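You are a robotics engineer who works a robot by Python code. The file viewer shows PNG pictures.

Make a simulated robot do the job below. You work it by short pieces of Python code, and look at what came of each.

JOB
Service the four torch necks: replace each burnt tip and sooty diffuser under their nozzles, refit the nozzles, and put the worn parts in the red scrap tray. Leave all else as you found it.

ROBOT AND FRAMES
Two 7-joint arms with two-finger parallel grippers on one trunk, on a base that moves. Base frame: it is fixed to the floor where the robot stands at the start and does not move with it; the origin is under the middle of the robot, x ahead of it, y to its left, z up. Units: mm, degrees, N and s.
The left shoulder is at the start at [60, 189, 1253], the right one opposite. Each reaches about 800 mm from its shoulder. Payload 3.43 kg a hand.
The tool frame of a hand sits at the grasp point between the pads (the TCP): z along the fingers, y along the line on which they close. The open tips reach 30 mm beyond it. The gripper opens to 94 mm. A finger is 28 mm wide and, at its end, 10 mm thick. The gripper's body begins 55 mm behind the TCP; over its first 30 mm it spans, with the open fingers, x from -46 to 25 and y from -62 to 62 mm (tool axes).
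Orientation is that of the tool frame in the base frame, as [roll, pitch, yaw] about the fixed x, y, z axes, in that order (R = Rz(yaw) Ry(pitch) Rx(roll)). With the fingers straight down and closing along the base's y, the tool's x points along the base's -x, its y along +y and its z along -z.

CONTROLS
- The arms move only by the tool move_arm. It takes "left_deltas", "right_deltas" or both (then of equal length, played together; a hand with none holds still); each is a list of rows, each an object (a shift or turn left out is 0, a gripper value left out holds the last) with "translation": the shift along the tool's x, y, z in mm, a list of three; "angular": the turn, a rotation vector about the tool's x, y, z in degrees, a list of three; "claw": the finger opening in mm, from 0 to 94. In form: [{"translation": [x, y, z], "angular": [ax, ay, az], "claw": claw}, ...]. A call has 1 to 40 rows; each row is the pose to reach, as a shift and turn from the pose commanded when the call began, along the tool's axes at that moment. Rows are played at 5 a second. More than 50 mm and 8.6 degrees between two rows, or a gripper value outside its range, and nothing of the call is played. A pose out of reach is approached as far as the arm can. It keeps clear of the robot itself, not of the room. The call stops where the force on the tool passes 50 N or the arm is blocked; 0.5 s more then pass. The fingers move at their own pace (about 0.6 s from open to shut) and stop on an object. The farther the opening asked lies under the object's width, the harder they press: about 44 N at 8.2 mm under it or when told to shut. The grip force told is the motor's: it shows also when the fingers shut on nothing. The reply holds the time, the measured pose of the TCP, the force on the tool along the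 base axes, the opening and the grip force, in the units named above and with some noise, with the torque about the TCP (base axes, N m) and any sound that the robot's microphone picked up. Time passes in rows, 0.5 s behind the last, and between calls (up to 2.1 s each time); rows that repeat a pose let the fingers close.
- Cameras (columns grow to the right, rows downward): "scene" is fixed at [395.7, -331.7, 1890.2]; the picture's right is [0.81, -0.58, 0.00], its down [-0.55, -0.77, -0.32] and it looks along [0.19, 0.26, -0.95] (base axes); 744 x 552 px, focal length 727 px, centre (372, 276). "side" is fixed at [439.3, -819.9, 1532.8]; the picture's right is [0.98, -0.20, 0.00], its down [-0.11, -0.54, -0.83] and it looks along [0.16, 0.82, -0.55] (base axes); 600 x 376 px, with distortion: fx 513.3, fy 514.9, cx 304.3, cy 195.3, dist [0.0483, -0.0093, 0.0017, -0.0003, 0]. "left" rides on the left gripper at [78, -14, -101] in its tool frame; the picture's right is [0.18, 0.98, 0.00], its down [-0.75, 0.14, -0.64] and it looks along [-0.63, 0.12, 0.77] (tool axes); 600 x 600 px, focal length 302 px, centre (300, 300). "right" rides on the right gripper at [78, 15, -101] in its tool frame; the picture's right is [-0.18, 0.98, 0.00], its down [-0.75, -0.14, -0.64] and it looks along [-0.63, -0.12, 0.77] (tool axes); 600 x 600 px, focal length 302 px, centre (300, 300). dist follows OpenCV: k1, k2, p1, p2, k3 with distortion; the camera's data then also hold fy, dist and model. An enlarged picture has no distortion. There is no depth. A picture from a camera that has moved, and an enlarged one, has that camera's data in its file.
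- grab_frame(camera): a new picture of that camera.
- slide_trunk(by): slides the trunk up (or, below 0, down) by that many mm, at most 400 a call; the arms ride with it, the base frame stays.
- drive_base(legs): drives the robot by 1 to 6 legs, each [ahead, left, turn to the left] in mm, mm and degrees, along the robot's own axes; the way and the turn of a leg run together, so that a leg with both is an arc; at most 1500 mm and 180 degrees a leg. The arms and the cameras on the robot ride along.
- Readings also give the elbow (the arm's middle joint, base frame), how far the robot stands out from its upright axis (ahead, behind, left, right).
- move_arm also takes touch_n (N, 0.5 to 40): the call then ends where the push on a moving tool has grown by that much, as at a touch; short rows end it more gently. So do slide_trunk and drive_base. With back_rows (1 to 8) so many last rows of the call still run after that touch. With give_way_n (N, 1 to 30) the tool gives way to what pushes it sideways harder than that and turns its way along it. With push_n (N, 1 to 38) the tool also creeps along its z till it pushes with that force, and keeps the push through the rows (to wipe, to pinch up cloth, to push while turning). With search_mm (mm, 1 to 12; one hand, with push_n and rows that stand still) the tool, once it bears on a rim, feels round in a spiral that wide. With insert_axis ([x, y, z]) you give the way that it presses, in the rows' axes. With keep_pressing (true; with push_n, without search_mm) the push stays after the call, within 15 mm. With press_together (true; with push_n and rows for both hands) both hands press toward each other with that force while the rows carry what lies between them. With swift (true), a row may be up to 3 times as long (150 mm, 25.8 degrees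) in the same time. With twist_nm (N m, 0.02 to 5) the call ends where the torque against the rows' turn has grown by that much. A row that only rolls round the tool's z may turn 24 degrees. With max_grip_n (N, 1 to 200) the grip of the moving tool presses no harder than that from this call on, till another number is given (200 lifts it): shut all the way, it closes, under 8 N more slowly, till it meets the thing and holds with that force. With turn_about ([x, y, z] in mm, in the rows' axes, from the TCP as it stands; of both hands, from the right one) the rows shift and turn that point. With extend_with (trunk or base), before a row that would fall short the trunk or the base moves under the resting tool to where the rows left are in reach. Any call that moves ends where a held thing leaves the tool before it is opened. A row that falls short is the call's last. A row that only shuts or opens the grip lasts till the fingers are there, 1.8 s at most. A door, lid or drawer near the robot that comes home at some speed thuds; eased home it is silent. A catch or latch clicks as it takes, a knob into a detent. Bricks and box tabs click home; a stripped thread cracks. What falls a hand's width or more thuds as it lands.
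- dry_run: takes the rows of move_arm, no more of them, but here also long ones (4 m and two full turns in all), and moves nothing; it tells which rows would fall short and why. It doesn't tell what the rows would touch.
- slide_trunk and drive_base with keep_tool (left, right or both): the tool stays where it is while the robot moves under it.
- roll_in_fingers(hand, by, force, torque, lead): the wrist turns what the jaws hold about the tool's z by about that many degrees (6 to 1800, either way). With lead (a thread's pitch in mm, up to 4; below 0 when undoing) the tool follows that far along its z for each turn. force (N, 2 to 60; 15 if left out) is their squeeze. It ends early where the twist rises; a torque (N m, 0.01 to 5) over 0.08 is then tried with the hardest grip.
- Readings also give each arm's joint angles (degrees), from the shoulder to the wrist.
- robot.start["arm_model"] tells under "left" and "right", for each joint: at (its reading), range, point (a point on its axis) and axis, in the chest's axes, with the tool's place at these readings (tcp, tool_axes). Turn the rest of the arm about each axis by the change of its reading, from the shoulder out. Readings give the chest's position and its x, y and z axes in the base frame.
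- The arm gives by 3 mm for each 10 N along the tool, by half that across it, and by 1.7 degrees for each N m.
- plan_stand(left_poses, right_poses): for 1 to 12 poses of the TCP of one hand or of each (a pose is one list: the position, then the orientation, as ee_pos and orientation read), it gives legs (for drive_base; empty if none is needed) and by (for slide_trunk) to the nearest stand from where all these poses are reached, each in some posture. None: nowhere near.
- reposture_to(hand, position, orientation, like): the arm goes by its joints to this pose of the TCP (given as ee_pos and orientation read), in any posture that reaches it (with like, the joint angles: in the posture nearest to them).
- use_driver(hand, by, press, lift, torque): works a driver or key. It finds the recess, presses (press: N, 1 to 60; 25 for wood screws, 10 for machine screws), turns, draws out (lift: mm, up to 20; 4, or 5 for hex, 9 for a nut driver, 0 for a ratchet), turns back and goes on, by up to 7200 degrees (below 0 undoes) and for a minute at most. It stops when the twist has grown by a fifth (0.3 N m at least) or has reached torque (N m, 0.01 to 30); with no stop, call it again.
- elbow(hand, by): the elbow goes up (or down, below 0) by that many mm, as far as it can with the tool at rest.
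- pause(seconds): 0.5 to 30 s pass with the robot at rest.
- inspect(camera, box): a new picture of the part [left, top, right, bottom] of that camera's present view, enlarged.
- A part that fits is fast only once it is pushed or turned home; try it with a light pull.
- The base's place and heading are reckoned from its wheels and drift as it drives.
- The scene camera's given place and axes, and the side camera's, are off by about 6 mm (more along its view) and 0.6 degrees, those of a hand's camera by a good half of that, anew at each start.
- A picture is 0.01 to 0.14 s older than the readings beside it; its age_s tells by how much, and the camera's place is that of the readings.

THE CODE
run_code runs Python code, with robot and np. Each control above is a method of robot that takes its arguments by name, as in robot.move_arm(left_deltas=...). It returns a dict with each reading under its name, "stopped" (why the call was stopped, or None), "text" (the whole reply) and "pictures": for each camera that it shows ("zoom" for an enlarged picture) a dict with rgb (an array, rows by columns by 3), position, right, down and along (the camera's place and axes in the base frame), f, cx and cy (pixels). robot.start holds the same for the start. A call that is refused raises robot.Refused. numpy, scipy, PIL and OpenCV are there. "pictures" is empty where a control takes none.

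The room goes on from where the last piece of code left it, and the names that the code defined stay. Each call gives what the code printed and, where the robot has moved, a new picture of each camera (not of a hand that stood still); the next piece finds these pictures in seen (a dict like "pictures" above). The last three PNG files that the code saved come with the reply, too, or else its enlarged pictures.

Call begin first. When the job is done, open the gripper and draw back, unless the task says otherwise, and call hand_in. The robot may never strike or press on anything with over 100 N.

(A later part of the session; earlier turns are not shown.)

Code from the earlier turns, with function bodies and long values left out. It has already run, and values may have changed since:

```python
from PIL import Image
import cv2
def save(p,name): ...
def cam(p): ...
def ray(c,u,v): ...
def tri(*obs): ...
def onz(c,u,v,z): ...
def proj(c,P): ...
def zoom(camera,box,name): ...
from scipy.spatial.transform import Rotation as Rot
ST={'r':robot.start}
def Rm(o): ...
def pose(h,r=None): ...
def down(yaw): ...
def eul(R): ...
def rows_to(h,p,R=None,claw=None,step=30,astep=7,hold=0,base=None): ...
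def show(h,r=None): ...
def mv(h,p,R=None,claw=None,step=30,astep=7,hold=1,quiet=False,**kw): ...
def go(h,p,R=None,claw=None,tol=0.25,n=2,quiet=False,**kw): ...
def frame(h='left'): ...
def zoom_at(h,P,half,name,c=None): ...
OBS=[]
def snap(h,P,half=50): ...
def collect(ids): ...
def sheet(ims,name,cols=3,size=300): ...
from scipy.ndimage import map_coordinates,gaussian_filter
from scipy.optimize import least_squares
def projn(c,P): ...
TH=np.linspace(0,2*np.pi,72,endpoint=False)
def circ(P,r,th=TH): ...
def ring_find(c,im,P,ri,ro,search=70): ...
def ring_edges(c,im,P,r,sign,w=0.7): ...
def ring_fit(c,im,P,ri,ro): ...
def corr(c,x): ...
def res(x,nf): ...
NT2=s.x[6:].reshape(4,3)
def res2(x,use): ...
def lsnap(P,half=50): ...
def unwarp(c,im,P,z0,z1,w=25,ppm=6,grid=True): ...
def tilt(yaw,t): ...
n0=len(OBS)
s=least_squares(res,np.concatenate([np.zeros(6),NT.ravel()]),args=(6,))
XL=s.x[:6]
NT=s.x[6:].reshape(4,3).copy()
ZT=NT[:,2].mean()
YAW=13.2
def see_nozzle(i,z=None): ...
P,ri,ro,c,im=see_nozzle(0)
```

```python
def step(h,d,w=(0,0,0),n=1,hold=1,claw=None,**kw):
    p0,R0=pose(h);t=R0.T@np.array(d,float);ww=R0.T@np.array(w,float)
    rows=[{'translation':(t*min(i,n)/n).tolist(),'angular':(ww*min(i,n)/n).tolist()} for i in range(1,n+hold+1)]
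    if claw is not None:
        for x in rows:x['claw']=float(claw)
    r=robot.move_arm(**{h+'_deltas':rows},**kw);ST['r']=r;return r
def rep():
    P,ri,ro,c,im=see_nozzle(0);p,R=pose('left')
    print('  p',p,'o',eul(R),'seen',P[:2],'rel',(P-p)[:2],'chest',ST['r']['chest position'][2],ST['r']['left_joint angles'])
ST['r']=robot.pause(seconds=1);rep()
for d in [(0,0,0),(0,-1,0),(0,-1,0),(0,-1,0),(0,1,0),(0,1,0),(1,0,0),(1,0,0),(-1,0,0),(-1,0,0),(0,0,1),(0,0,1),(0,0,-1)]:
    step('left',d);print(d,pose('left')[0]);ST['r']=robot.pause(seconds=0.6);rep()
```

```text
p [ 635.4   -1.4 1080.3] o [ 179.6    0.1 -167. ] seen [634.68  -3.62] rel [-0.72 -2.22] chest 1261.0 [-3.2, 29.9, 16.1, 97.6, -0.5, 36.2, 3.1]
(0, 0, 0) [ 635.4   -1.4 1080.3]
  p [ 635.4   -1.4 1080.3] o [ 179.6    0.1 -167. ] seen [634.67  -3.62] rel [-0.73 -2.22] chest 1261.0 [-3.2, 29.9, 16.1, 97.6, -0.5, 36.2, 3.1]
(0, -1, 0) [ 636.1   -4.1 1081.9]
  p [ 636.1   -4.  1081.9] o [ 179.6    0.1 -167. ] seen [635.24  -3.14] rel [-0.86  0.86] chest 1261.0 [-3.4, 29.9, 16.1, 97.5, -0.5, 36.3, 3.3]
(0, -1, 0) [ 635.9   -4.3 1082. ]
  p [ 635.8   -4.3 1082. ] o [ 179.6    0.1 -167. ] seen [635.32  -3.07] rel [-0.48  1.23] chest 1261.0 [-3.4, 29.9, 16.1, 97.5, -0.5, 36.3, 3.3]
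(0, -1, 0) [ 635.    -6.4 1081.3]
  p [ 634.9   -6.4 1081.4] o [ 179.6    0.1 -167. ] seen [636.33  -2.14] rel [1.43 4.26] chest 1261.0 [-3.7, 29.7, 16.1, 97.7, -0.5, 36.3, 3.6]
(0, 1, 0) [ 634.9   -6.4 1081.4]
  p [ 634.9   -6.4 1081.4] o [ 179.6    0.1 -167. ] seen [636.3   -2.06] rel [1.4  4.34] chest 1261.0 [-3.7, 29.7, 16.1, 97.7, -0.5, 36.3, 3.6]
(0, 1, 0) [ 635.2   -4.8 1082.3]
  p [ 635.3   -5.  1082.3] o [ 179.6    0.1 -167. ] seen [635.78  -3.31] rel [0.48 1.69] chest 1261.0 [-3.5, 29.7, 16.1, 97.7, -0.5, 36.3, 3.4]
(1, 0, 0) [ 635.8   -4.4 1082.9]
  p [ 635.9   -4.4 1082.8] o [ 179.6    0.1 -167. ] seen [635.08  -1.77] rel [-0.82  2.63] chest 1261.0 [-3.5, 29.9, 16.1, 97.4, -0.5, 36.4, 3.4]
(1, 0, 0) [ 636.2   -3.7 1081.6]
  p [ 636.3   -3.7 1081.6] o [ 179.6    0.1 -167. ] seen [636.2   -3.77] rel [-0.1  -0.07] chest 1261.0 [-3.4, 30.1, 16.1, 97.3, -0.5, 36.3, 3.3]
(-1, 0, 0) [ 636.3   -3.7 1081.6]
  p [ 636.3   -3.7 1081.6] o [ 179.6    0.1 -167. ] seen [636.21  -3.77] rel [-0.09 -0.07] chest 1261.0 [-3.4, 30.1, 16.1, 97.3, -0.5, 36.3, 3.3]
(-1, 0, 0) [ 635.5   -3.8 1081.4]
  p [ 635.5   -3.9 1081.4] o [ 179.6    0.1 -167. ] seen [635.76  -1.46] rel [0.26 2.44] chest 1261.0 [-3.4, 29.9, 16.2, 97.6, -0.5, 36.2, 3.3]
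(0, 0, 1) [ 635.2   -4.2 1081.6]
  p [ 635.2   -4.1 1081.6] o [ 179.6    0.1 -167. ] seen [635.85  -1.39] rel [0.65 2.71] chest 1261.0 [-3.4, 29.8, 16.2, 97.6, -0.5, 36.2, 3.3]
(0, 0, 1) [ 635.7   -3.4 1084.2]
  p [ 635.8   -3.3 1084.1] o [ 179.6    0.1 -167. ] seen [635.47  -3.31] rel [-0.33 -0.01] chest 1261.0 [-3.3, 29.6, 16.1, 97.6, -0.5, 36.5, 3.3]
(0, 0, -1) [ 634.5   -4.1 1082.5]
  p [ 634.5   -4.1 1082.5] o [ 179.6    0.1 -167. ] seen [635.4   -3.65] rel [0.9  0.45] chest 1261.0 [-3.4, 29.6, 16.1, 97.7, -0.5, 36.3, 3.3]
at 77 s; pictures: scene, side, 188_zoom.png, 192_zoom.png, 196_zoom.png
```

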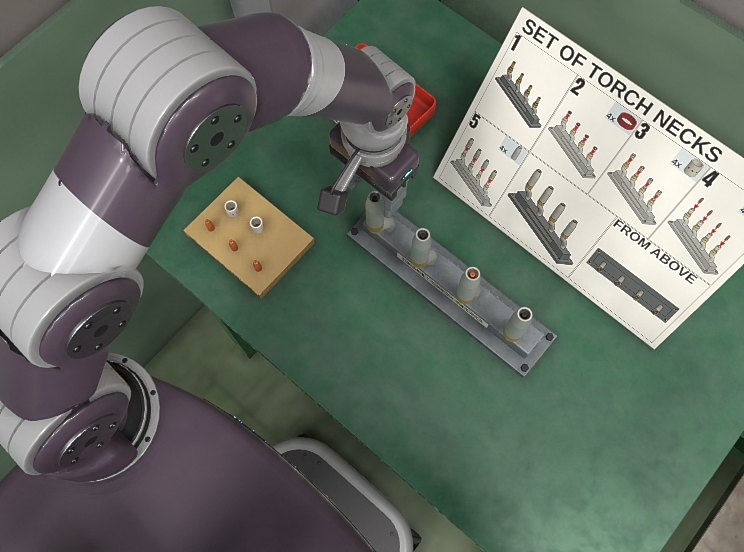

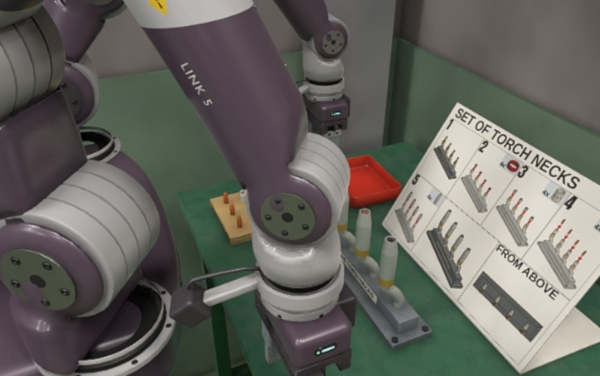

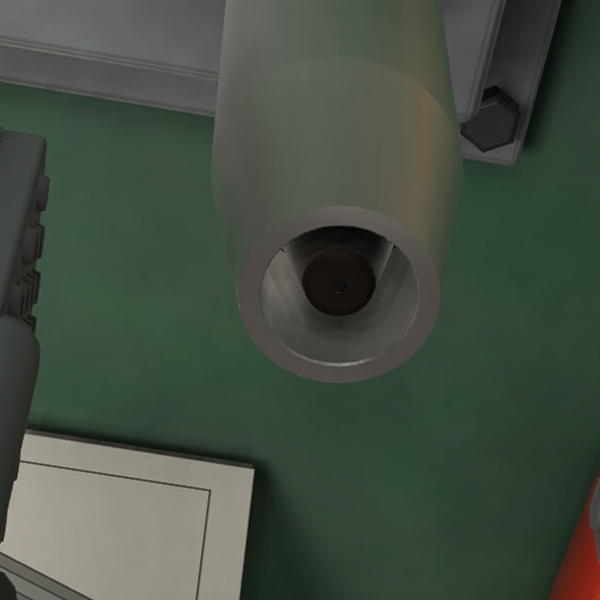

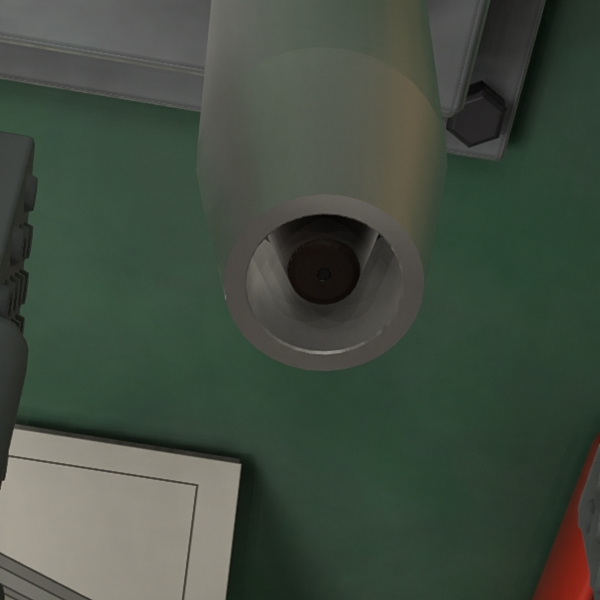

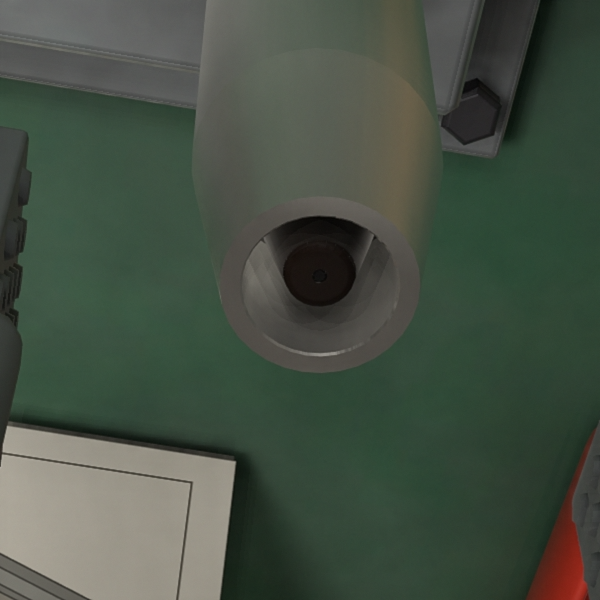

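```python
L=[];MM=[]
for o in OBS:
    p,R=o['pose'];c=o['c'];L.append(R.T@(c['position']-p));MM.append(R.T@np.stack([c['right'],c['down'],c['along']],1))
L=np.array(L);print(L.mean(0),L.std(0));print(L.T)
MM=np.array(MM);print(np.round(MM.mean(0),4).tolist(),MM.std(0).max())
c,_=frame();p,R=pose('left');print(R.T@(c['position']-p))
```

```text
[ 78.04 -14.2  -99.9 ] [1.   0.54 0.8 ]
[[  77.95   78.85   77.56   76.96   76.76   77.24   77.24   77.24   80.1
    80.1    80.1    77.68   76.25   77.8    77.8    78.22   79.05   77.28
    77.28   78.34   78.34   77.23   77.23   78.25   78.78   78.78   78.78]
 [ -15.29  -14.07  -13.36  -14.34  -14.71  -13.49  -13.49  -13.49  -14.36
   -14.36  -14.36  -12.94  -14.53  -15.04  -15.04  -14.07  -13.64  -14.19
   -14.19  -13.86  -13.86  -14.22  -14.22  -14.63  -14.51  -14.51  -14.51]
 [-100.24 -100.99  -99.1  -100.47 -100.23 -100.84 -100.84 -100.84  -98.67
   -98.67  -98.67  -99.68  -98.43  -99.6   -99.6   -99.61 -100.18  -99.77
   -99.77 -101.37 -101.37  -99.93  -99.93 -100.2   -99.41  -99.41  -99.41]]
[[0.1841, -0.7532, -0.6315], [0.9829, 0.1413, 0.1179], [0.0004, -0.6424, 0.7663]] 0.0018928209492222962
[  78.49  -14.19 -100.14]
at 77 s; pictures: none, as the robot has not moved
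```

```python
M0=MM.mean(0);U,_,Vt=np.linalg.svd(M0);M0=U@Vt
CT={'pos':np.array([78.04,-14.2,-99.9])+M0@XL[:3],'M':M0@Rot.from_rotvec(XL[3:6],degrees=True).as_matrix()}
CT0=np.array([78.04,-14.2,-99.9])
def toolcam(c):
    d=dict(c);d['position']=CT['pos'].copy();d['right'],d['down'],d['along']=CT['M'].T;return d
def campose(c):
    M=np.stack([c['right'],c['down'],c['along']],1);U,_,Vt=np.linalg.svd(M@M0.T);R=U@Vt
    return c['position']-R@CT0,R
def tsnap(Pt,half=50):
    c=toolcam(dict(f=302.08,cx=300.,cy=300.));u,v=proj(c,Pt)
    u=int(np.clip(round(u),half,600-half));v=int(np.clip(round(v),half,600-half))
    p=robot.inspect(camera='left',box=[u-half,v-half,u+half,v+half])['pictures']['zoom']
    return toolcam(cam(p)),np.array(p['rgb']),cam(p)
def totool(P):
    p,R=pose('left');return R.T@(np.array(P)-p)
def ring_tool(Pt,ri0=7,ro0=9,half=50):
    c,im,cw=tsnap(Pt,half)
    P,ri,ro,E,e=ring_fit(c,im,np.array(Pt,float),ri0,ro0)
    k=(ri0+ro0)/(ri+ro);Ps=c['position']+(P-c['position'])*k
    return P,Ps,(ri,ro,e),c,im,cw
RO=[]
def roll(h,a,**kw):
    n=max(1,int(np.ceil(abs(a)/20)))
    rows=[{'angular':[0,0,a*min(i,n)/n]} for i in range(1,n+3)]
    r=robot.move_arm(**{h+'_deltas':rows},**kw);ST['r']=r;return r
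for a in (0,60,60,-180,-60,120):
    if a:roll('left',a)
    P,Ps,q,c,im,cw=ring_tool(totool(NT[0]));p,R=pose('left');RO.append((P,Ps,R,c,im))
    print(P,Ps,np.round(q,3),eul(R),ST['r']['left_joint angles'])
```

```text
[-0.79  0.16 39.93] [-1.11  0.23 40.5 ] [6.95 8.99 0.04] [ 179.6    0.1 -167. ] [-3.4, 29.6, 16.1, 97.7, -0.5, 36.3, 3.3]
[ 0.91  1.84 40.42] [ 1.21  1.77 39.89] [7.12 8.94 0.02] [179.9  -0.1 133. ] [-3.4, 29.4, 16.6, 97.3, 0.0, 36.6, -57.1]
[ 1.19  0.78 41.12] [ 2.05  0.6  39.57] [7.16 9.02 0.01] [180.   -0.1  73. ] [-3.4, 29.1, 17.2, 96.8, -0.3, 36.7, -117.0]
[-0.97 -1.31 41.23] [-0.98 -1.31 41.24] [6.97 9.03 0.04] [ 179.9    0.2 -106.7] [-3.4, 28.2, 19.0, 95.7, -0.4, 37.1, 63.6]
[ 1.98 -1.82 39.31] [ 1.74 -1.78 39.75] [7.05 8.9  0.03] [-179.9    0.3  -46.8] [-3.4, 27.9, 19.6, 95.4, -0.6, 37.1, 123.6]
[-0.68  0.01 39.43] [-1.3   0.13 40.51] [6.92 8.96 0.04] [ 179.9    0.2 -167.2] [-3.3, 27.5, 20.3, 95.0, -0.2, 37.0, 2.5]
at 84 s; pictures: scene, side, 205_zoom.png, 207_zoom.png, 209_zoom.png
```

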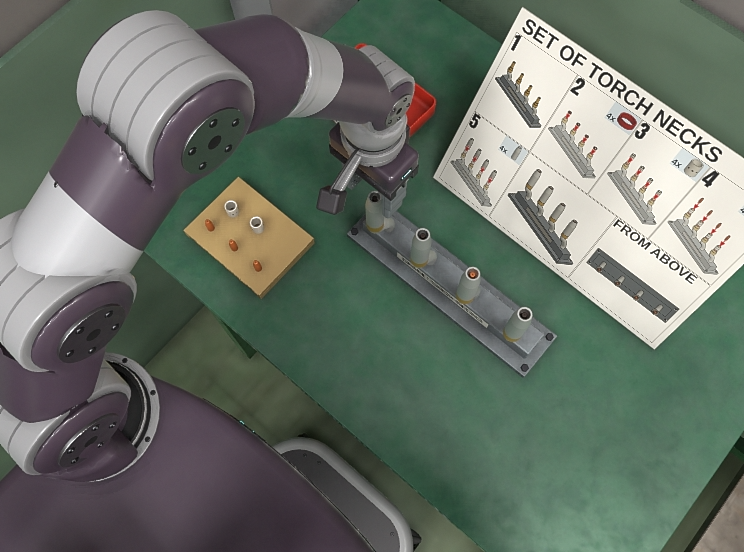

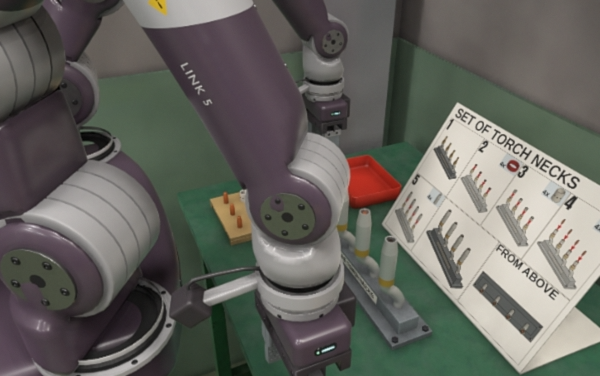

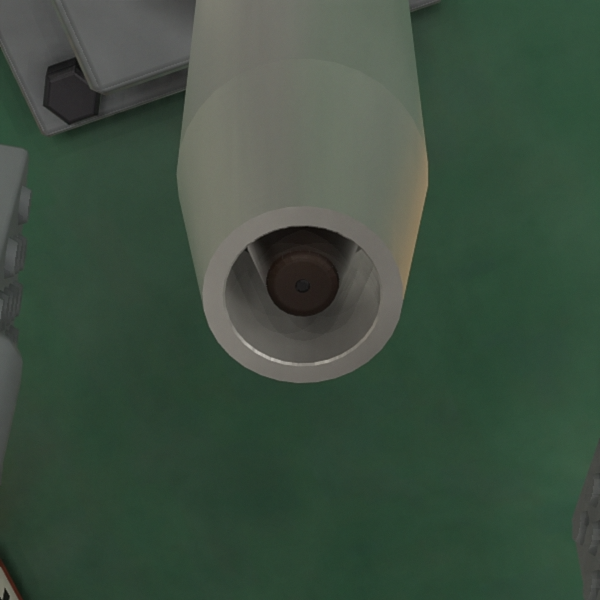

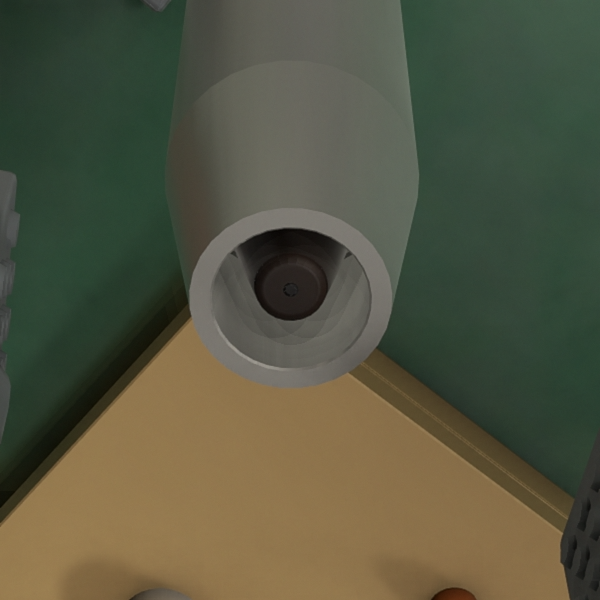

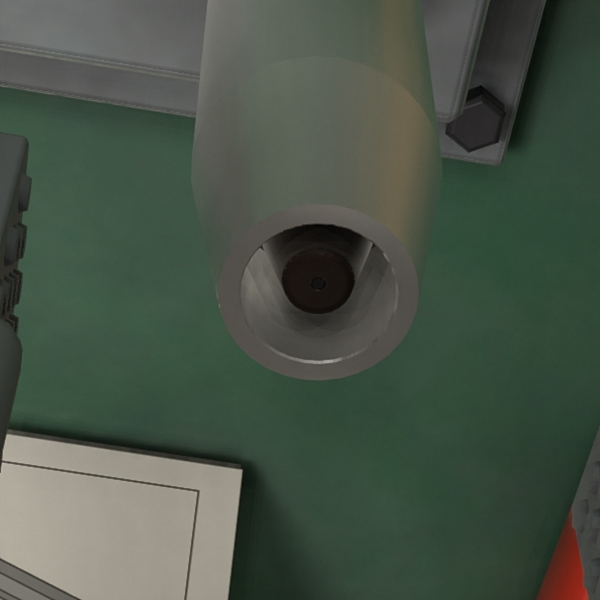

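```python
A_=[];b_=[]
for P,Ps,R,c,im in RO:
    q=c['position']+(P-c['position'])*(40.2-c['position'][2])/(P[2]-c['position'][2])
    A_.append(np.hstack([np.eye(2),R.T[:2,:2]]));b_.append(q[:2])
sol=np.linalg.lstsq(np.vstack(A_),np.concatenate(b_),rcond=None)[0];print(sol,np.vstack(A_)@sol-np.concatenate(b_))
CT['pos']=CT['pos']-np.array([0.4,-0.05,0])
def lev(yaw=None):
    R=pose('left')[1];return Rot.from_matrix(down(YAW if yaw is None else yaw)@R.T).as_rotvec(degrees=True)
P,Ps,q,c,im,cw=ring_tool(totool(NT[0]));p,R=pose('left');d=R@((P+Ps)/2);print(d)
r=step('left',[d[0],d[1],d[2]-3],lev(),n=3,hold=2);show('left')
P,Ps,q,c,im,cw=ring_tool(totool(NT[0]));p,R=pose('left');d=R@((P+Ps)/2);print(P,Ps,d)
r=step('left',[d[0],d[1],d[2]-25],n=2,hold=2,touch_n=8);show('left')
r=step('left',[0,0,0],n=1,hold=6,claw=0,max_grip_n=30);print(r['text'])
```

```text
[ 0.84 -0.22  1.5   0.84] [ 0.13  0.07 -0.6  -0.36  0.38  0.29  0.   -0.01 -0.24 -0.16  0.32  0.17]
[  1.42   0.51 -39.91]
left t 85.1 p [635.6, -2.6, 1041.0] o [179.9, 0.0, -166.8] F [0.4, 0.2, -0.8] T [-0.01, -0.02, 0.03] w 50.1 g 0.0 stop None
[ 1.36  2.53 -1.58] [ 2.07  2.36 -2.48] [-2.23  1.99  2.04]
left t 86.6 p [633.5, -0.8, 1017.4] o [179.9, 0.0, -166.8] F [0.5, 0.0, -0.4] T [0.01, -0.03, 0.03] w 50.1 g 0.0 stop None
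clock: 89.0
left_ee_pos: [634.5, -3.3, 1018.3]
left_orientation: [-179.9, 0.1, -166.5]
left_contact_force: [0.2, -5.4, 0.4]
left_mean force: [0.03, -3.19, 0.33]
left_wrist_torque: [-0.27, -0.03, -0.02]
left_width: 24.5
left_grasp_force: 26.2
left_joint angles: [-2.9, 34.9, 24.1, 92.2, 0.4, 28.7, 2.6]
left_elbow: [473.7, -30.3, 1445.5]
right_ee_pos: [499.1, -519.2, 1129.8]
right_orientation: [179.9, -0.2, -166.4]
right_contact_force: [0.7, 0.2, 0.6]
right_mean force: [-0.04, -0.05, -0.1]
right_wrist_torque: [-0.02, 0.04, -0.06]
right_width: 94.0
right_grasp_force: 0.1
right_joint angles: [36.7, -15.6, 30.9, 136.6, 0.0, 28.1, -36.8]
right_elbow: [352.9, -457.2, 1558.2]
left joints allow a turn about the tool's z of: [170.0, -170.0]
trunk travel left (down, up): [-833.0, 157.0]
robot x, y, heading: [220.1, -273.0, 13.8]
stands out: [512.0, 264.0, 265.0, 366.0]
chest position: [223.4, -275.2, 1260.7]
chest axes: [[0.9723, 0.2337, -0.001], [-0.2337, 0.9723, 0.0011], [0.0012, -0.0008, 1.0]]
at 89 s; pictures: scene, left, side, 211_zoom.png, 213_zoom.png
```

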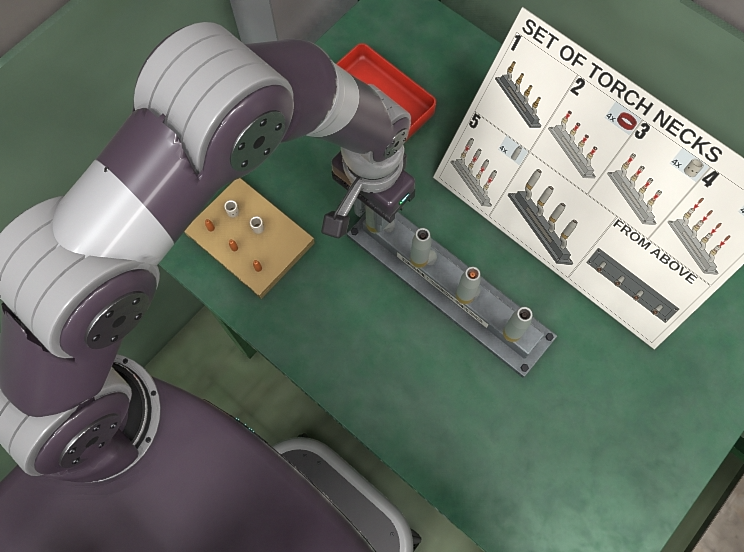

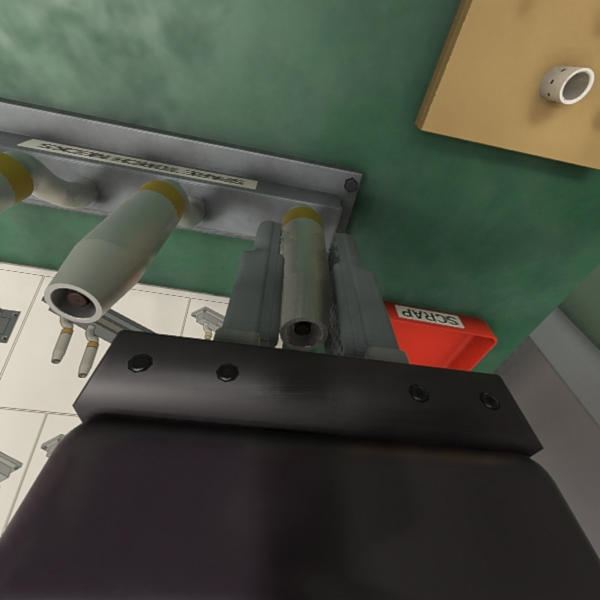

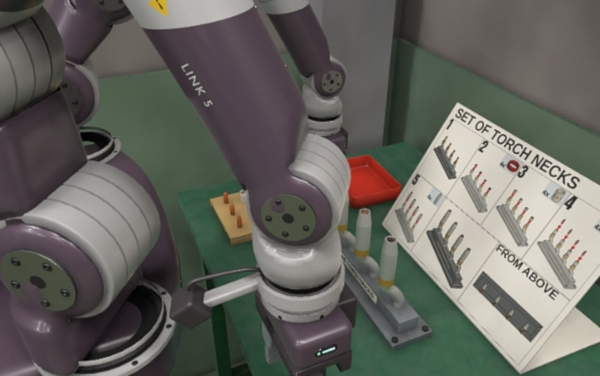

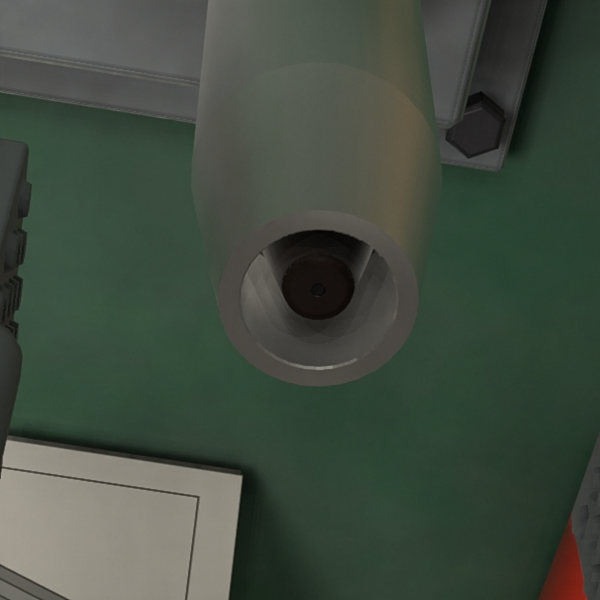

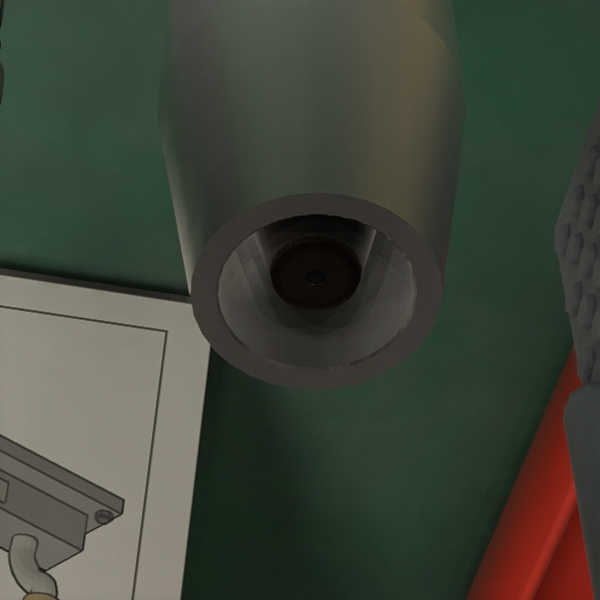

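```python
def overlay(c,im,P,rs,gam=0.6):
    im=(255*(im/255.)**gam).astype(np.uint8).copy()
    for x in rs:cv2.polylines(im,[(projn(c,circ(P,x))*8).round().astype(np.int32)],True,(255,0,0),1,cv2.LINE_AA,3)
    return im
print(P,q,c['cx'],c['cy'],c['f'],onz(c,317,291,-1.6))
a=overlay(c,im,P,q[:2])
P,Ps,q,c,im,cw=ring_tool(totool(NT[0]));print(P,Ps,q)
sheet([a,overlay(c,im,P,q[:2])],'a.png',2,600)
print(CT,totool(NT[0]))
```

```text
[ 1.36  2.53 -1.58] (np.float64(7.234990433675097), np.float64(8.91067705371648), np.float64(0.13885450669577892)) 282.0 348.0 1812.5 [ 0.85  0.66 -1.6 ]
[ -2.23  -0.   -24.27] [ -1.2   -0.2  -25.25] (np.float64(7.05093705600068), np.float64(9.152880705006824), np.float64(0.06915998675883817))
{'pos': array([  79.69,  -15.91, -102.08]), 'M': array([[ 0.18, -0.75, -0.64],
       [ 0.98,  0.13,  0.11],
       [ 0.  , -0.65,  0.76]])} [ -1.69  -0.07 -24.27]
at 89 s; pictures: a.png
```

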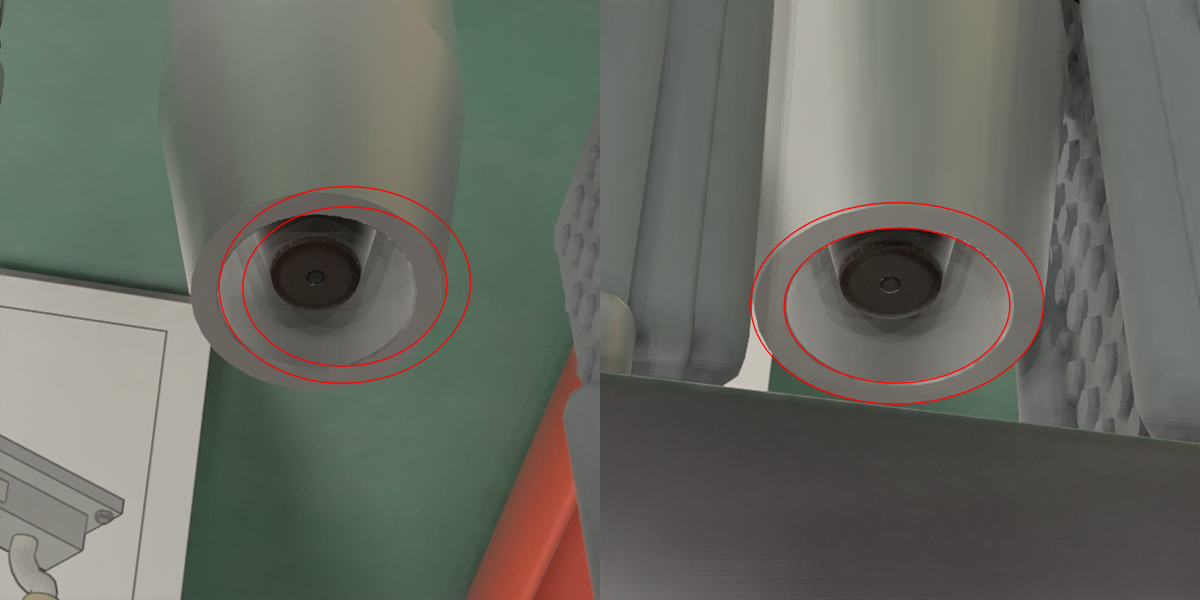

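```python
def grads(im,s=1.5):
    g=np.log(gaussian_filter(im.astype(float),(s,s,0))+15)
    return np.gradient(g,axis=1),np.gradient(g,axis=0)
def circ_score(G,c,P,rs,d,th=TH,cap=0.02):
    tot=0
    for r in rs:
        a=projn(c,circ(P,r,th));t=projn(c,circ(P,r,th+0.01))-a;n=np.stack([t[:,1],-t[:,0]],1);n/=np.linalg.norm(n,axis=1)[:,None]
        q=np.rint(a[None]+d[:,None]).astype(int);H,W=G[0].shape[:2]
        x=np.clip(q[...,0],0,W-1);y=np.clip(q[...,1],0,H-1)
        gx=G[0][y,x];gy=G[1][y,x]
        gn=np.abs(gx*n[None,:,0,None]+gy*n[None,:,1,None]).max(-1);gt=np.abs(-gx*n[None,:,1,None]+gy*n[None,:,0,None]).max(-1)
        tot=tot+np.clip(gn-gt,0,cap).mean(1)/cap
    return tot/len(rs)
def ring_find(c,im,P,ri,ro,search=60):
    G=grads(im);d=np.mgrid[-search:search+1:2,-search:search+1:2].reshape(2,-1).T
    sc=circ_score(G,c,P,[ri,ro],d);k=sc.argmax()
    return onz(c,*(proj(c,P)+d[k]),P[2])
def ring_edges(c,im,P,r,sign,w=0.7):
    g=np.log(gaussian_filter(im.astype(float),(1,1,0))+15)
    rs=np.linspace(r-w,r+w,41)
    pts=np.stack([projn(c,circ(P,x)) for x in rs],1)
    v=np.stack([map_coordinates(np.exp(g[...,j]),[pts[...,1],pts[...,0]],order=1,mode='nearest') for j in range(3)],-1)
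    dv=np.linalg.norm(np.gradient(v,axis=1),axis=-1)/(2*w/40)
    k=dv[:,2:-2].argmax(1)+2;a=dv[np.arange(len(k)),k]
    ok=(a>25)&(k>2)&(k<38)
    return pts[np.arange(len(k)),k][ok]
def ring_fit(c,im,P,ri,ro):
    P=ring_find(c,im,P,ri,ro)
    for w in (0.5,0.35):
        E=[ring_edges(c,im,P,ri,1,w),ring_edges(c,im,P,ro,-1,w)]
        W=[np.array([onz(c,*e,P[2]) for e in x]) for x in E]
        def f(x):return np.concatenate([np.linalg.norm(W[k][:,:2]-x[:2],axis=1)-x[2+k] for k in (0,1)])
        s=least_squares(f,[P[0],P[1],ri,ro],loss='cauchy',f_scale=0.07)
        P=np.array([s.x[0],s.x[1],P[2]]);ri,ro=s.x[2:]
    return P,ri,ro,E,np.median(abs(s.fun))
step('left',[0,0,0],hold=2,claw=36)
P,Ps,q,c,im,cw=ring_tool(totool(NT[0]));print(P,Ps,np.round(q,3));p,R=pose('left');d=R@((P+Ps)/2)
step('left',[d[0],d[1],0],hold=2)
P,Ps,q,c,im,cw=ring_tool(totool(NT[0]));print(P,Ps,np.round(q,3))
r=step('left',[0,0,0],n=1,hold=6,claw=0,max_grip_n=30);show('left')
P,Ps,q,c,im,cw=ring_tool(totool(NT[0]));print(P,Ps,np.round(q,3))
Image.fromarray(overlay(c,im,P,q[:2])).save('a.png')
r=step('left',[0,0,10],n=10,hold=1,touch_n=14);print(r['text'])
```

```text
[ -2.57   0.41 -24.08] [ -1.85   0.27 -24.76] [7.12 9.02 0.05]
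[  2.26  -2.9  -26.58] [  1.12  -2.71 -25.47] [6.95 8.82 0.05]
left t 93.5 p [636.2, -1.4, 1016.9] o [-179.7, -0.1, -166.4] F [2.3, -6.5, -1.1] T [-0.23, -0.08, -0.03] w 24.6 g 29.3 stop None
[  1.36  -0.07 -25.67] [  1.27  -0.05 -25.58] [7.08 8.9  0.03]
clock: 96.0
left_ee_pos: [636.5, -3.2, 1025.8]
left_orientation: [-179.6, 0.2, -166.5]
left_contact_force: [2.7, -5.8, -0.6]
left_wrist_torque: [-0.26, -0.13, -0.05]
left_width: 24.6
left_grasp_force: 30.1
left_joint angles: [-2.7, 34.0, 23.6, 92.3, 0.9, 29.9, 1.9]
left_elbow: [468.6, -30.8, 1449.5]
right_ee_pos: [497.9, -518.9, 1130.9]
right_orientation: [179.9, -0.2, -166.4]
right_contact_force: [-0.1, 0.8, -0.5]
right_wrist_torque: [-0.01, 0.0, -0.02]
right_width: 94.0
right_grasp_force: 0.0
right_joint angles: [36.9, -15.7, 31.0, 136.7, 0.1, 28.0, -36.9]
right_elbow: [351.1, -454.4, 1558.5]
left joints allow a turn about the tool's z of: [170.0, -170.0]
trunk travel left (down, up): [-833.0, 157.0]
robot x, y, heading: [220.1, -273.0, 13.8]
stands out: [515.0, 264.0, 265.0, 366.0]
chest position: [222.0, -275.1, 1261.5]
chest axes: [[0.9723, 0.2338, -0.0011], [-0.2338, 0.9723, 0.0012], [0.0014, -0.0009, 1.0]]
heard: pop
at 96 s; pictures: scene, left, side, a.png
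```

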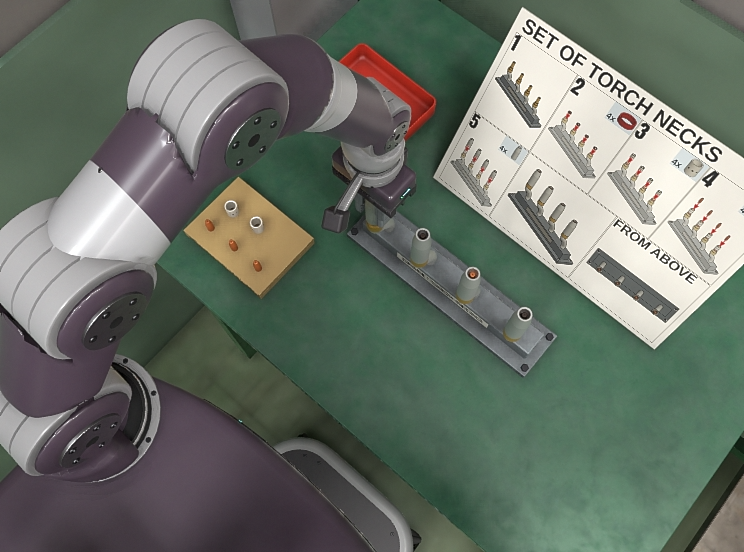

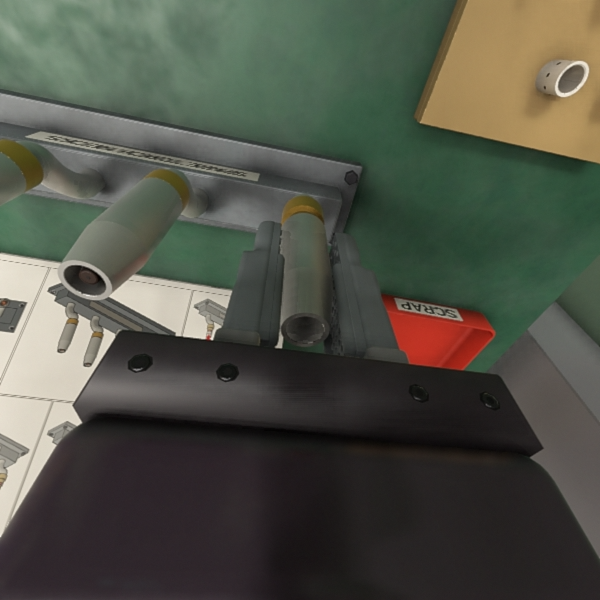

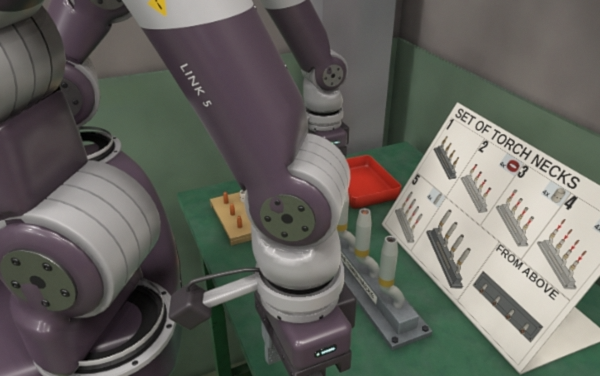

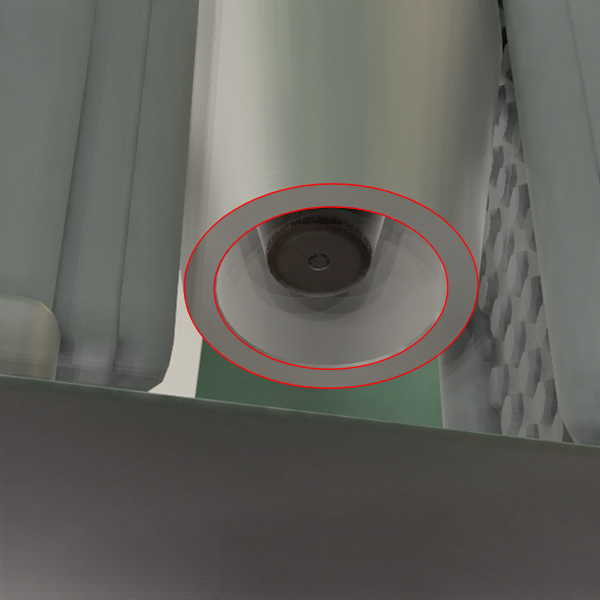

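```python
r=step('left',[0.9,-2.3,3],n=2,hold=2);show('left')
r=step('left',[0,0,20],n=4,hold=2,touch_n=8);show('left')
r=step('left',[0,0,65],n=6,hold=2,touch_n=8);show('left')
P,Ps,q,c,im,cw=ring_tool(np.array([1.3,0,-25.6]));print(P,Ps,np.round(q,3))
c,im=lsnap(NT[0]-[0,0,35],70)
Image.fromarray(im).save('a.png')
Image.fromarray(unwarp(c,im,NT[0],940,1060)).save('b.png')
```

```text
left t 97.3 p [637.2, -2.5, 1029.8] o [-180.0, -0.1, -166.5] F [-0.5, 1.0, -1.2] T [-0.01, -0.03, 0.02] w 24.6 g 29.1 stop None
left t 98.7 p [636.0, -3.9, 1049.7] o [-180.0, -0.1, -166.5] F [0.6, 0.1, -1.9] T [0.02, -0.02, 0.0] w 24.6 g 29.7 stop None
left t 102.0 p [638.1, -3.4, 1116.0] o [-180.0, -0.1, -166.5] F [0.5, -0.7, -1.2] T [0.02, -0.02, -0.02] w 24.6 g 29.0 stop None
[  1.29  -0.08 -25.6 ] [  1.16  -0.05 -25.48] [7.06 8.91 0.03]
at 102 s; pictures: scene, left, side, a.png, b.png
```

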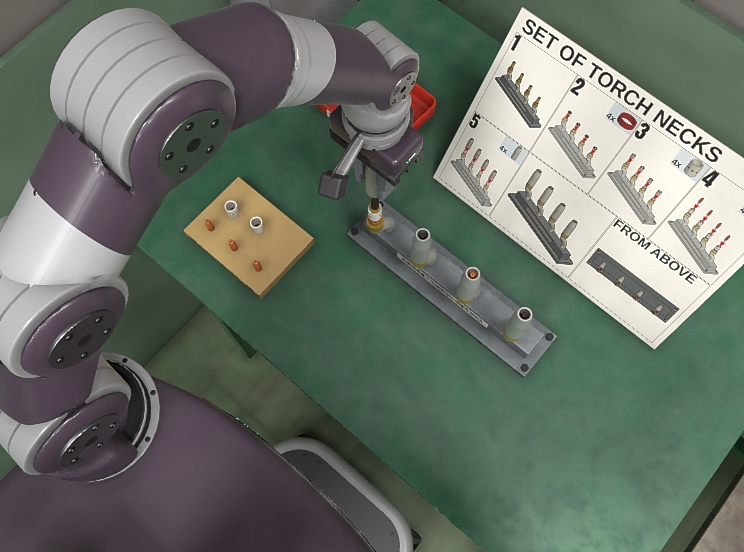

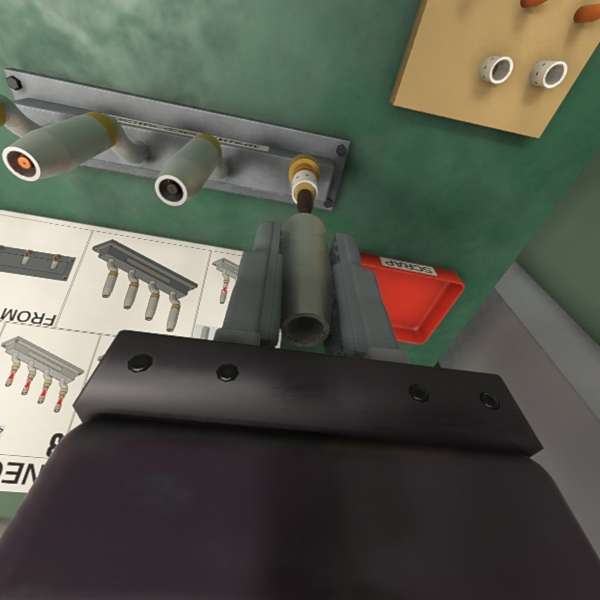

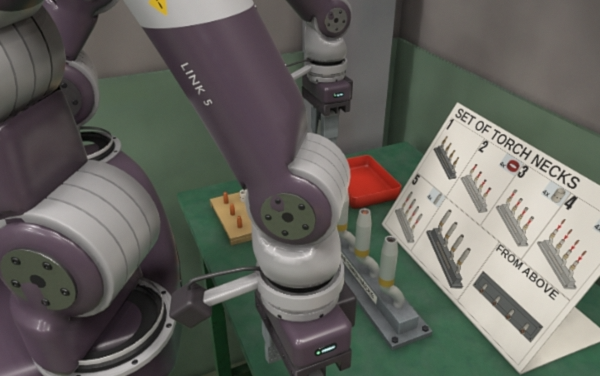

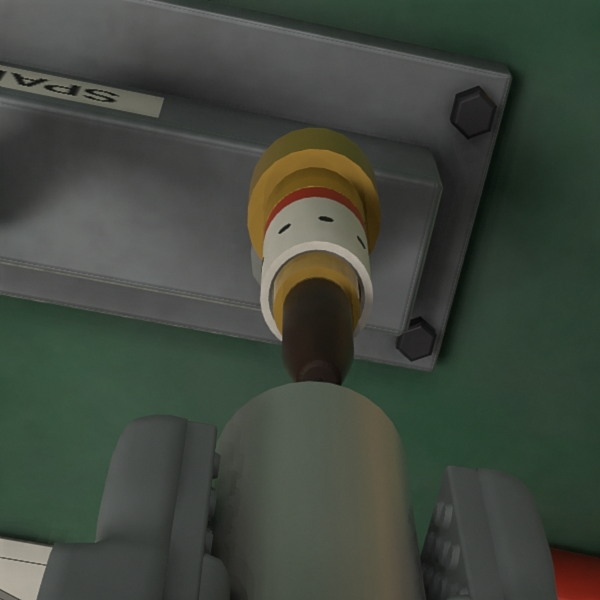

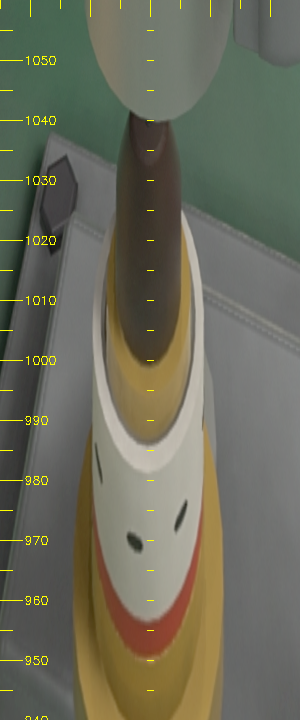

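```python
nh=np.array([np.cos(np.radians(YAW)),np.sin(np.radians(YAW)),0]);th=np.array([-nh[1],nh[0],0])
def nt(n,t,z):return n*nh+t*th+np.array([0,0,z])
PARK=[nt(500,t,0) for t in(-170,-245,-320,-395)]
for q in PARK: print(q,robot.dry_run(left_deltas=rows_to('left',q+[0,0,900],down(YAW),step=45))['text'])
mv('left',PARK[0]+[0,0,1116],down(YAW))
mv('left',PARK[0]+[0,0,935],down(YAW),hold=2)
r=step('left',[0,0,-45],n=22,hold=1,touch_n=3);print(r['text'])
```

```text
[525.61 -51.33   0.  ] every row is in reach
[ 542.74 -124.35    0.  ] every row is in reach
[ 559.86 -197.37    0.  ] every row is in reach
[ 576.99 -270.39    0.  ] every row is in reach
left t 104.2 p [526.2, -51.9, 1113.8] o [-180.0, -0.1, -166.5] F [-0.4, -0.4, -1.0] T [0.02, 0.03, -0.03] w 24.6 g 29.6 stop None
left t 106.0 p [526.0, -48.9, 935.4] o [-180.0, -0.2, -167.0] F [0.6, 0.2, -1.1] T [0.0, -0.01, 0.01] w 24.6 g 29.2 stop None
clock: 110.8
left_ee_pos: [526.0, -50.3, 896.3]
left_orientation: [-180.0, -0.2, -167.0]
left_contact_force: [-0.3, -0.4, -0.7]
left_wrist_torque: [0.01, 0.01, 0.03]
left_width: 24.6
left_grasp_force: 29.7
left_joint angles: [-8.5, 44.4, 34.4, 104.7, 0.4, -3.4, 7.6]
left_elbow: [503.8, -51.7, 1372.7]
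right_ee_pos: [498.9, -517.0, 1131.6]
right_orientation: [179.9, -0.2, -166.3]
right_contact_force: [-0.1, 0.1, -0.5]
right_wrist_torque: [0.02, 0.0, -0.03]
right_width: 94.0
right_grasp_force: 0.0
right_joint angles: [36.7, -17.2, 34.1, 135.0, 0.0, 28.2, -36.8]
right_elbow: [351.4, -456.6, 1557.9]
left joints allow a turn about the tool's z of: [340.0, -320.0]
trunk travel left (down, up): [-837.0, 153.0]
robot x, y, heading: [220.1, -273.0, 13.8]
stands out: [415.0, 264.0, 265.0, 365.0]
chest position: [220.4, -273.6, 1264.0]
chest axes: [[0.9723, 0.2337, -0.001], [-0.2337, 0.9723, 0.0002], [0.001, 0.0, 1.0]]
stopped in row 21 (left hand): the force on the tool changed by as much as was asked; the commanded pose now lies on the row's line, as far along as the tool got
at 111 s; pictures: scene, left, side
```

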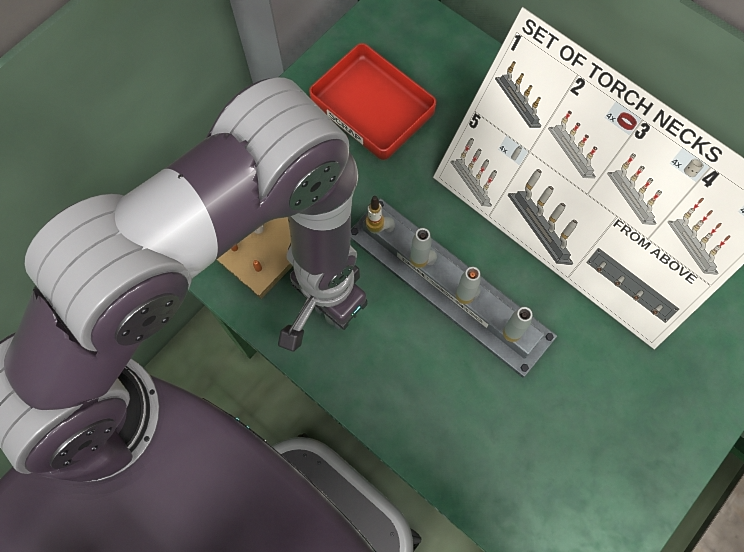

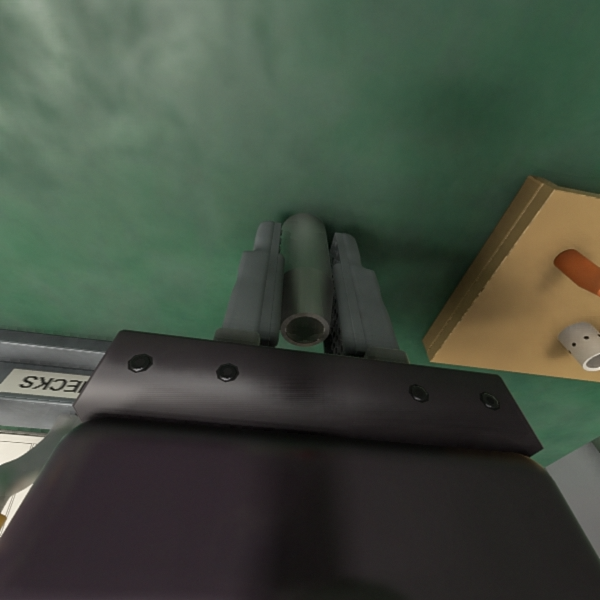

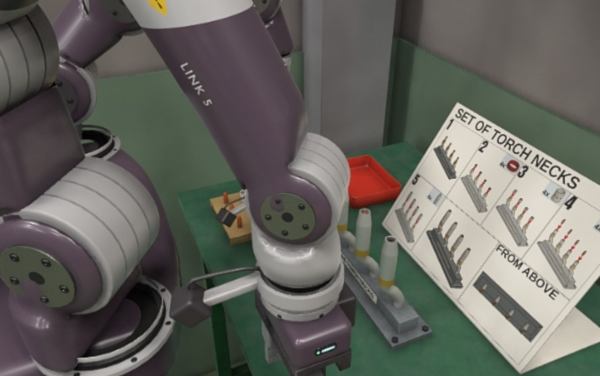

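```python
P,Ps,q,c,im,cw=ring_tool(np.array([1.3,0,-25.6]));print(P,Ps,np.round(q,3))
r=robot.pause(seconds=1);print(r['left_mean force'])
step('left',[0,0,0],hold=2,claw=30);step('left',[0,0,0],hold=2,claw=42);show('left')
P,Ps,q,c,im,cw=ring_tool(np.array([1.3,0,-25.6]));print(P,Ps,np.round(q,3));p,R=pose('left')
NP={0:p+R@Ps};print(NP)
step('left',[0,0,80],n=4,hold=2);show('left')
P,Ps,q,c,im,cw=ring_tool(totool(NP[0]));p,R=pose('left');print(p+R@Ps)
```

```text
[  1.27  -0.12 -25.6 ] [  1.37  -0.14 -25.7 ] [7.11 8.92 0.02]
[0.22, -0.05, -0.89]
left t 113.8 p [524.4, -49.7, 896.6] o [179.7, 0.2, -167.1] F [0.5, 0.9, -0.3] T [-0.01, -0.01, 0.02] w 41.9 g 0.1 stop None
[  0.59  -0.47 -25.6 ] [  0.68  -0.49 -25.69] [7.1  8.92 0.02]
{0: array([523.79, -50.48, 922.28])}
left t 115.1 p [524.5, -51.8, 977.3] o [179.8, 0.1, -167.0] F [0.5, -0.3, -0.9] T [-0.02, 0.02, -0.02] w 41.9 g 0.0 stop None
[525.55 -51.48 920.96]
at 115 s; pictures: scene, left, side, 241_zoom.png, 245_zoom.png, 247_zoom.png
```

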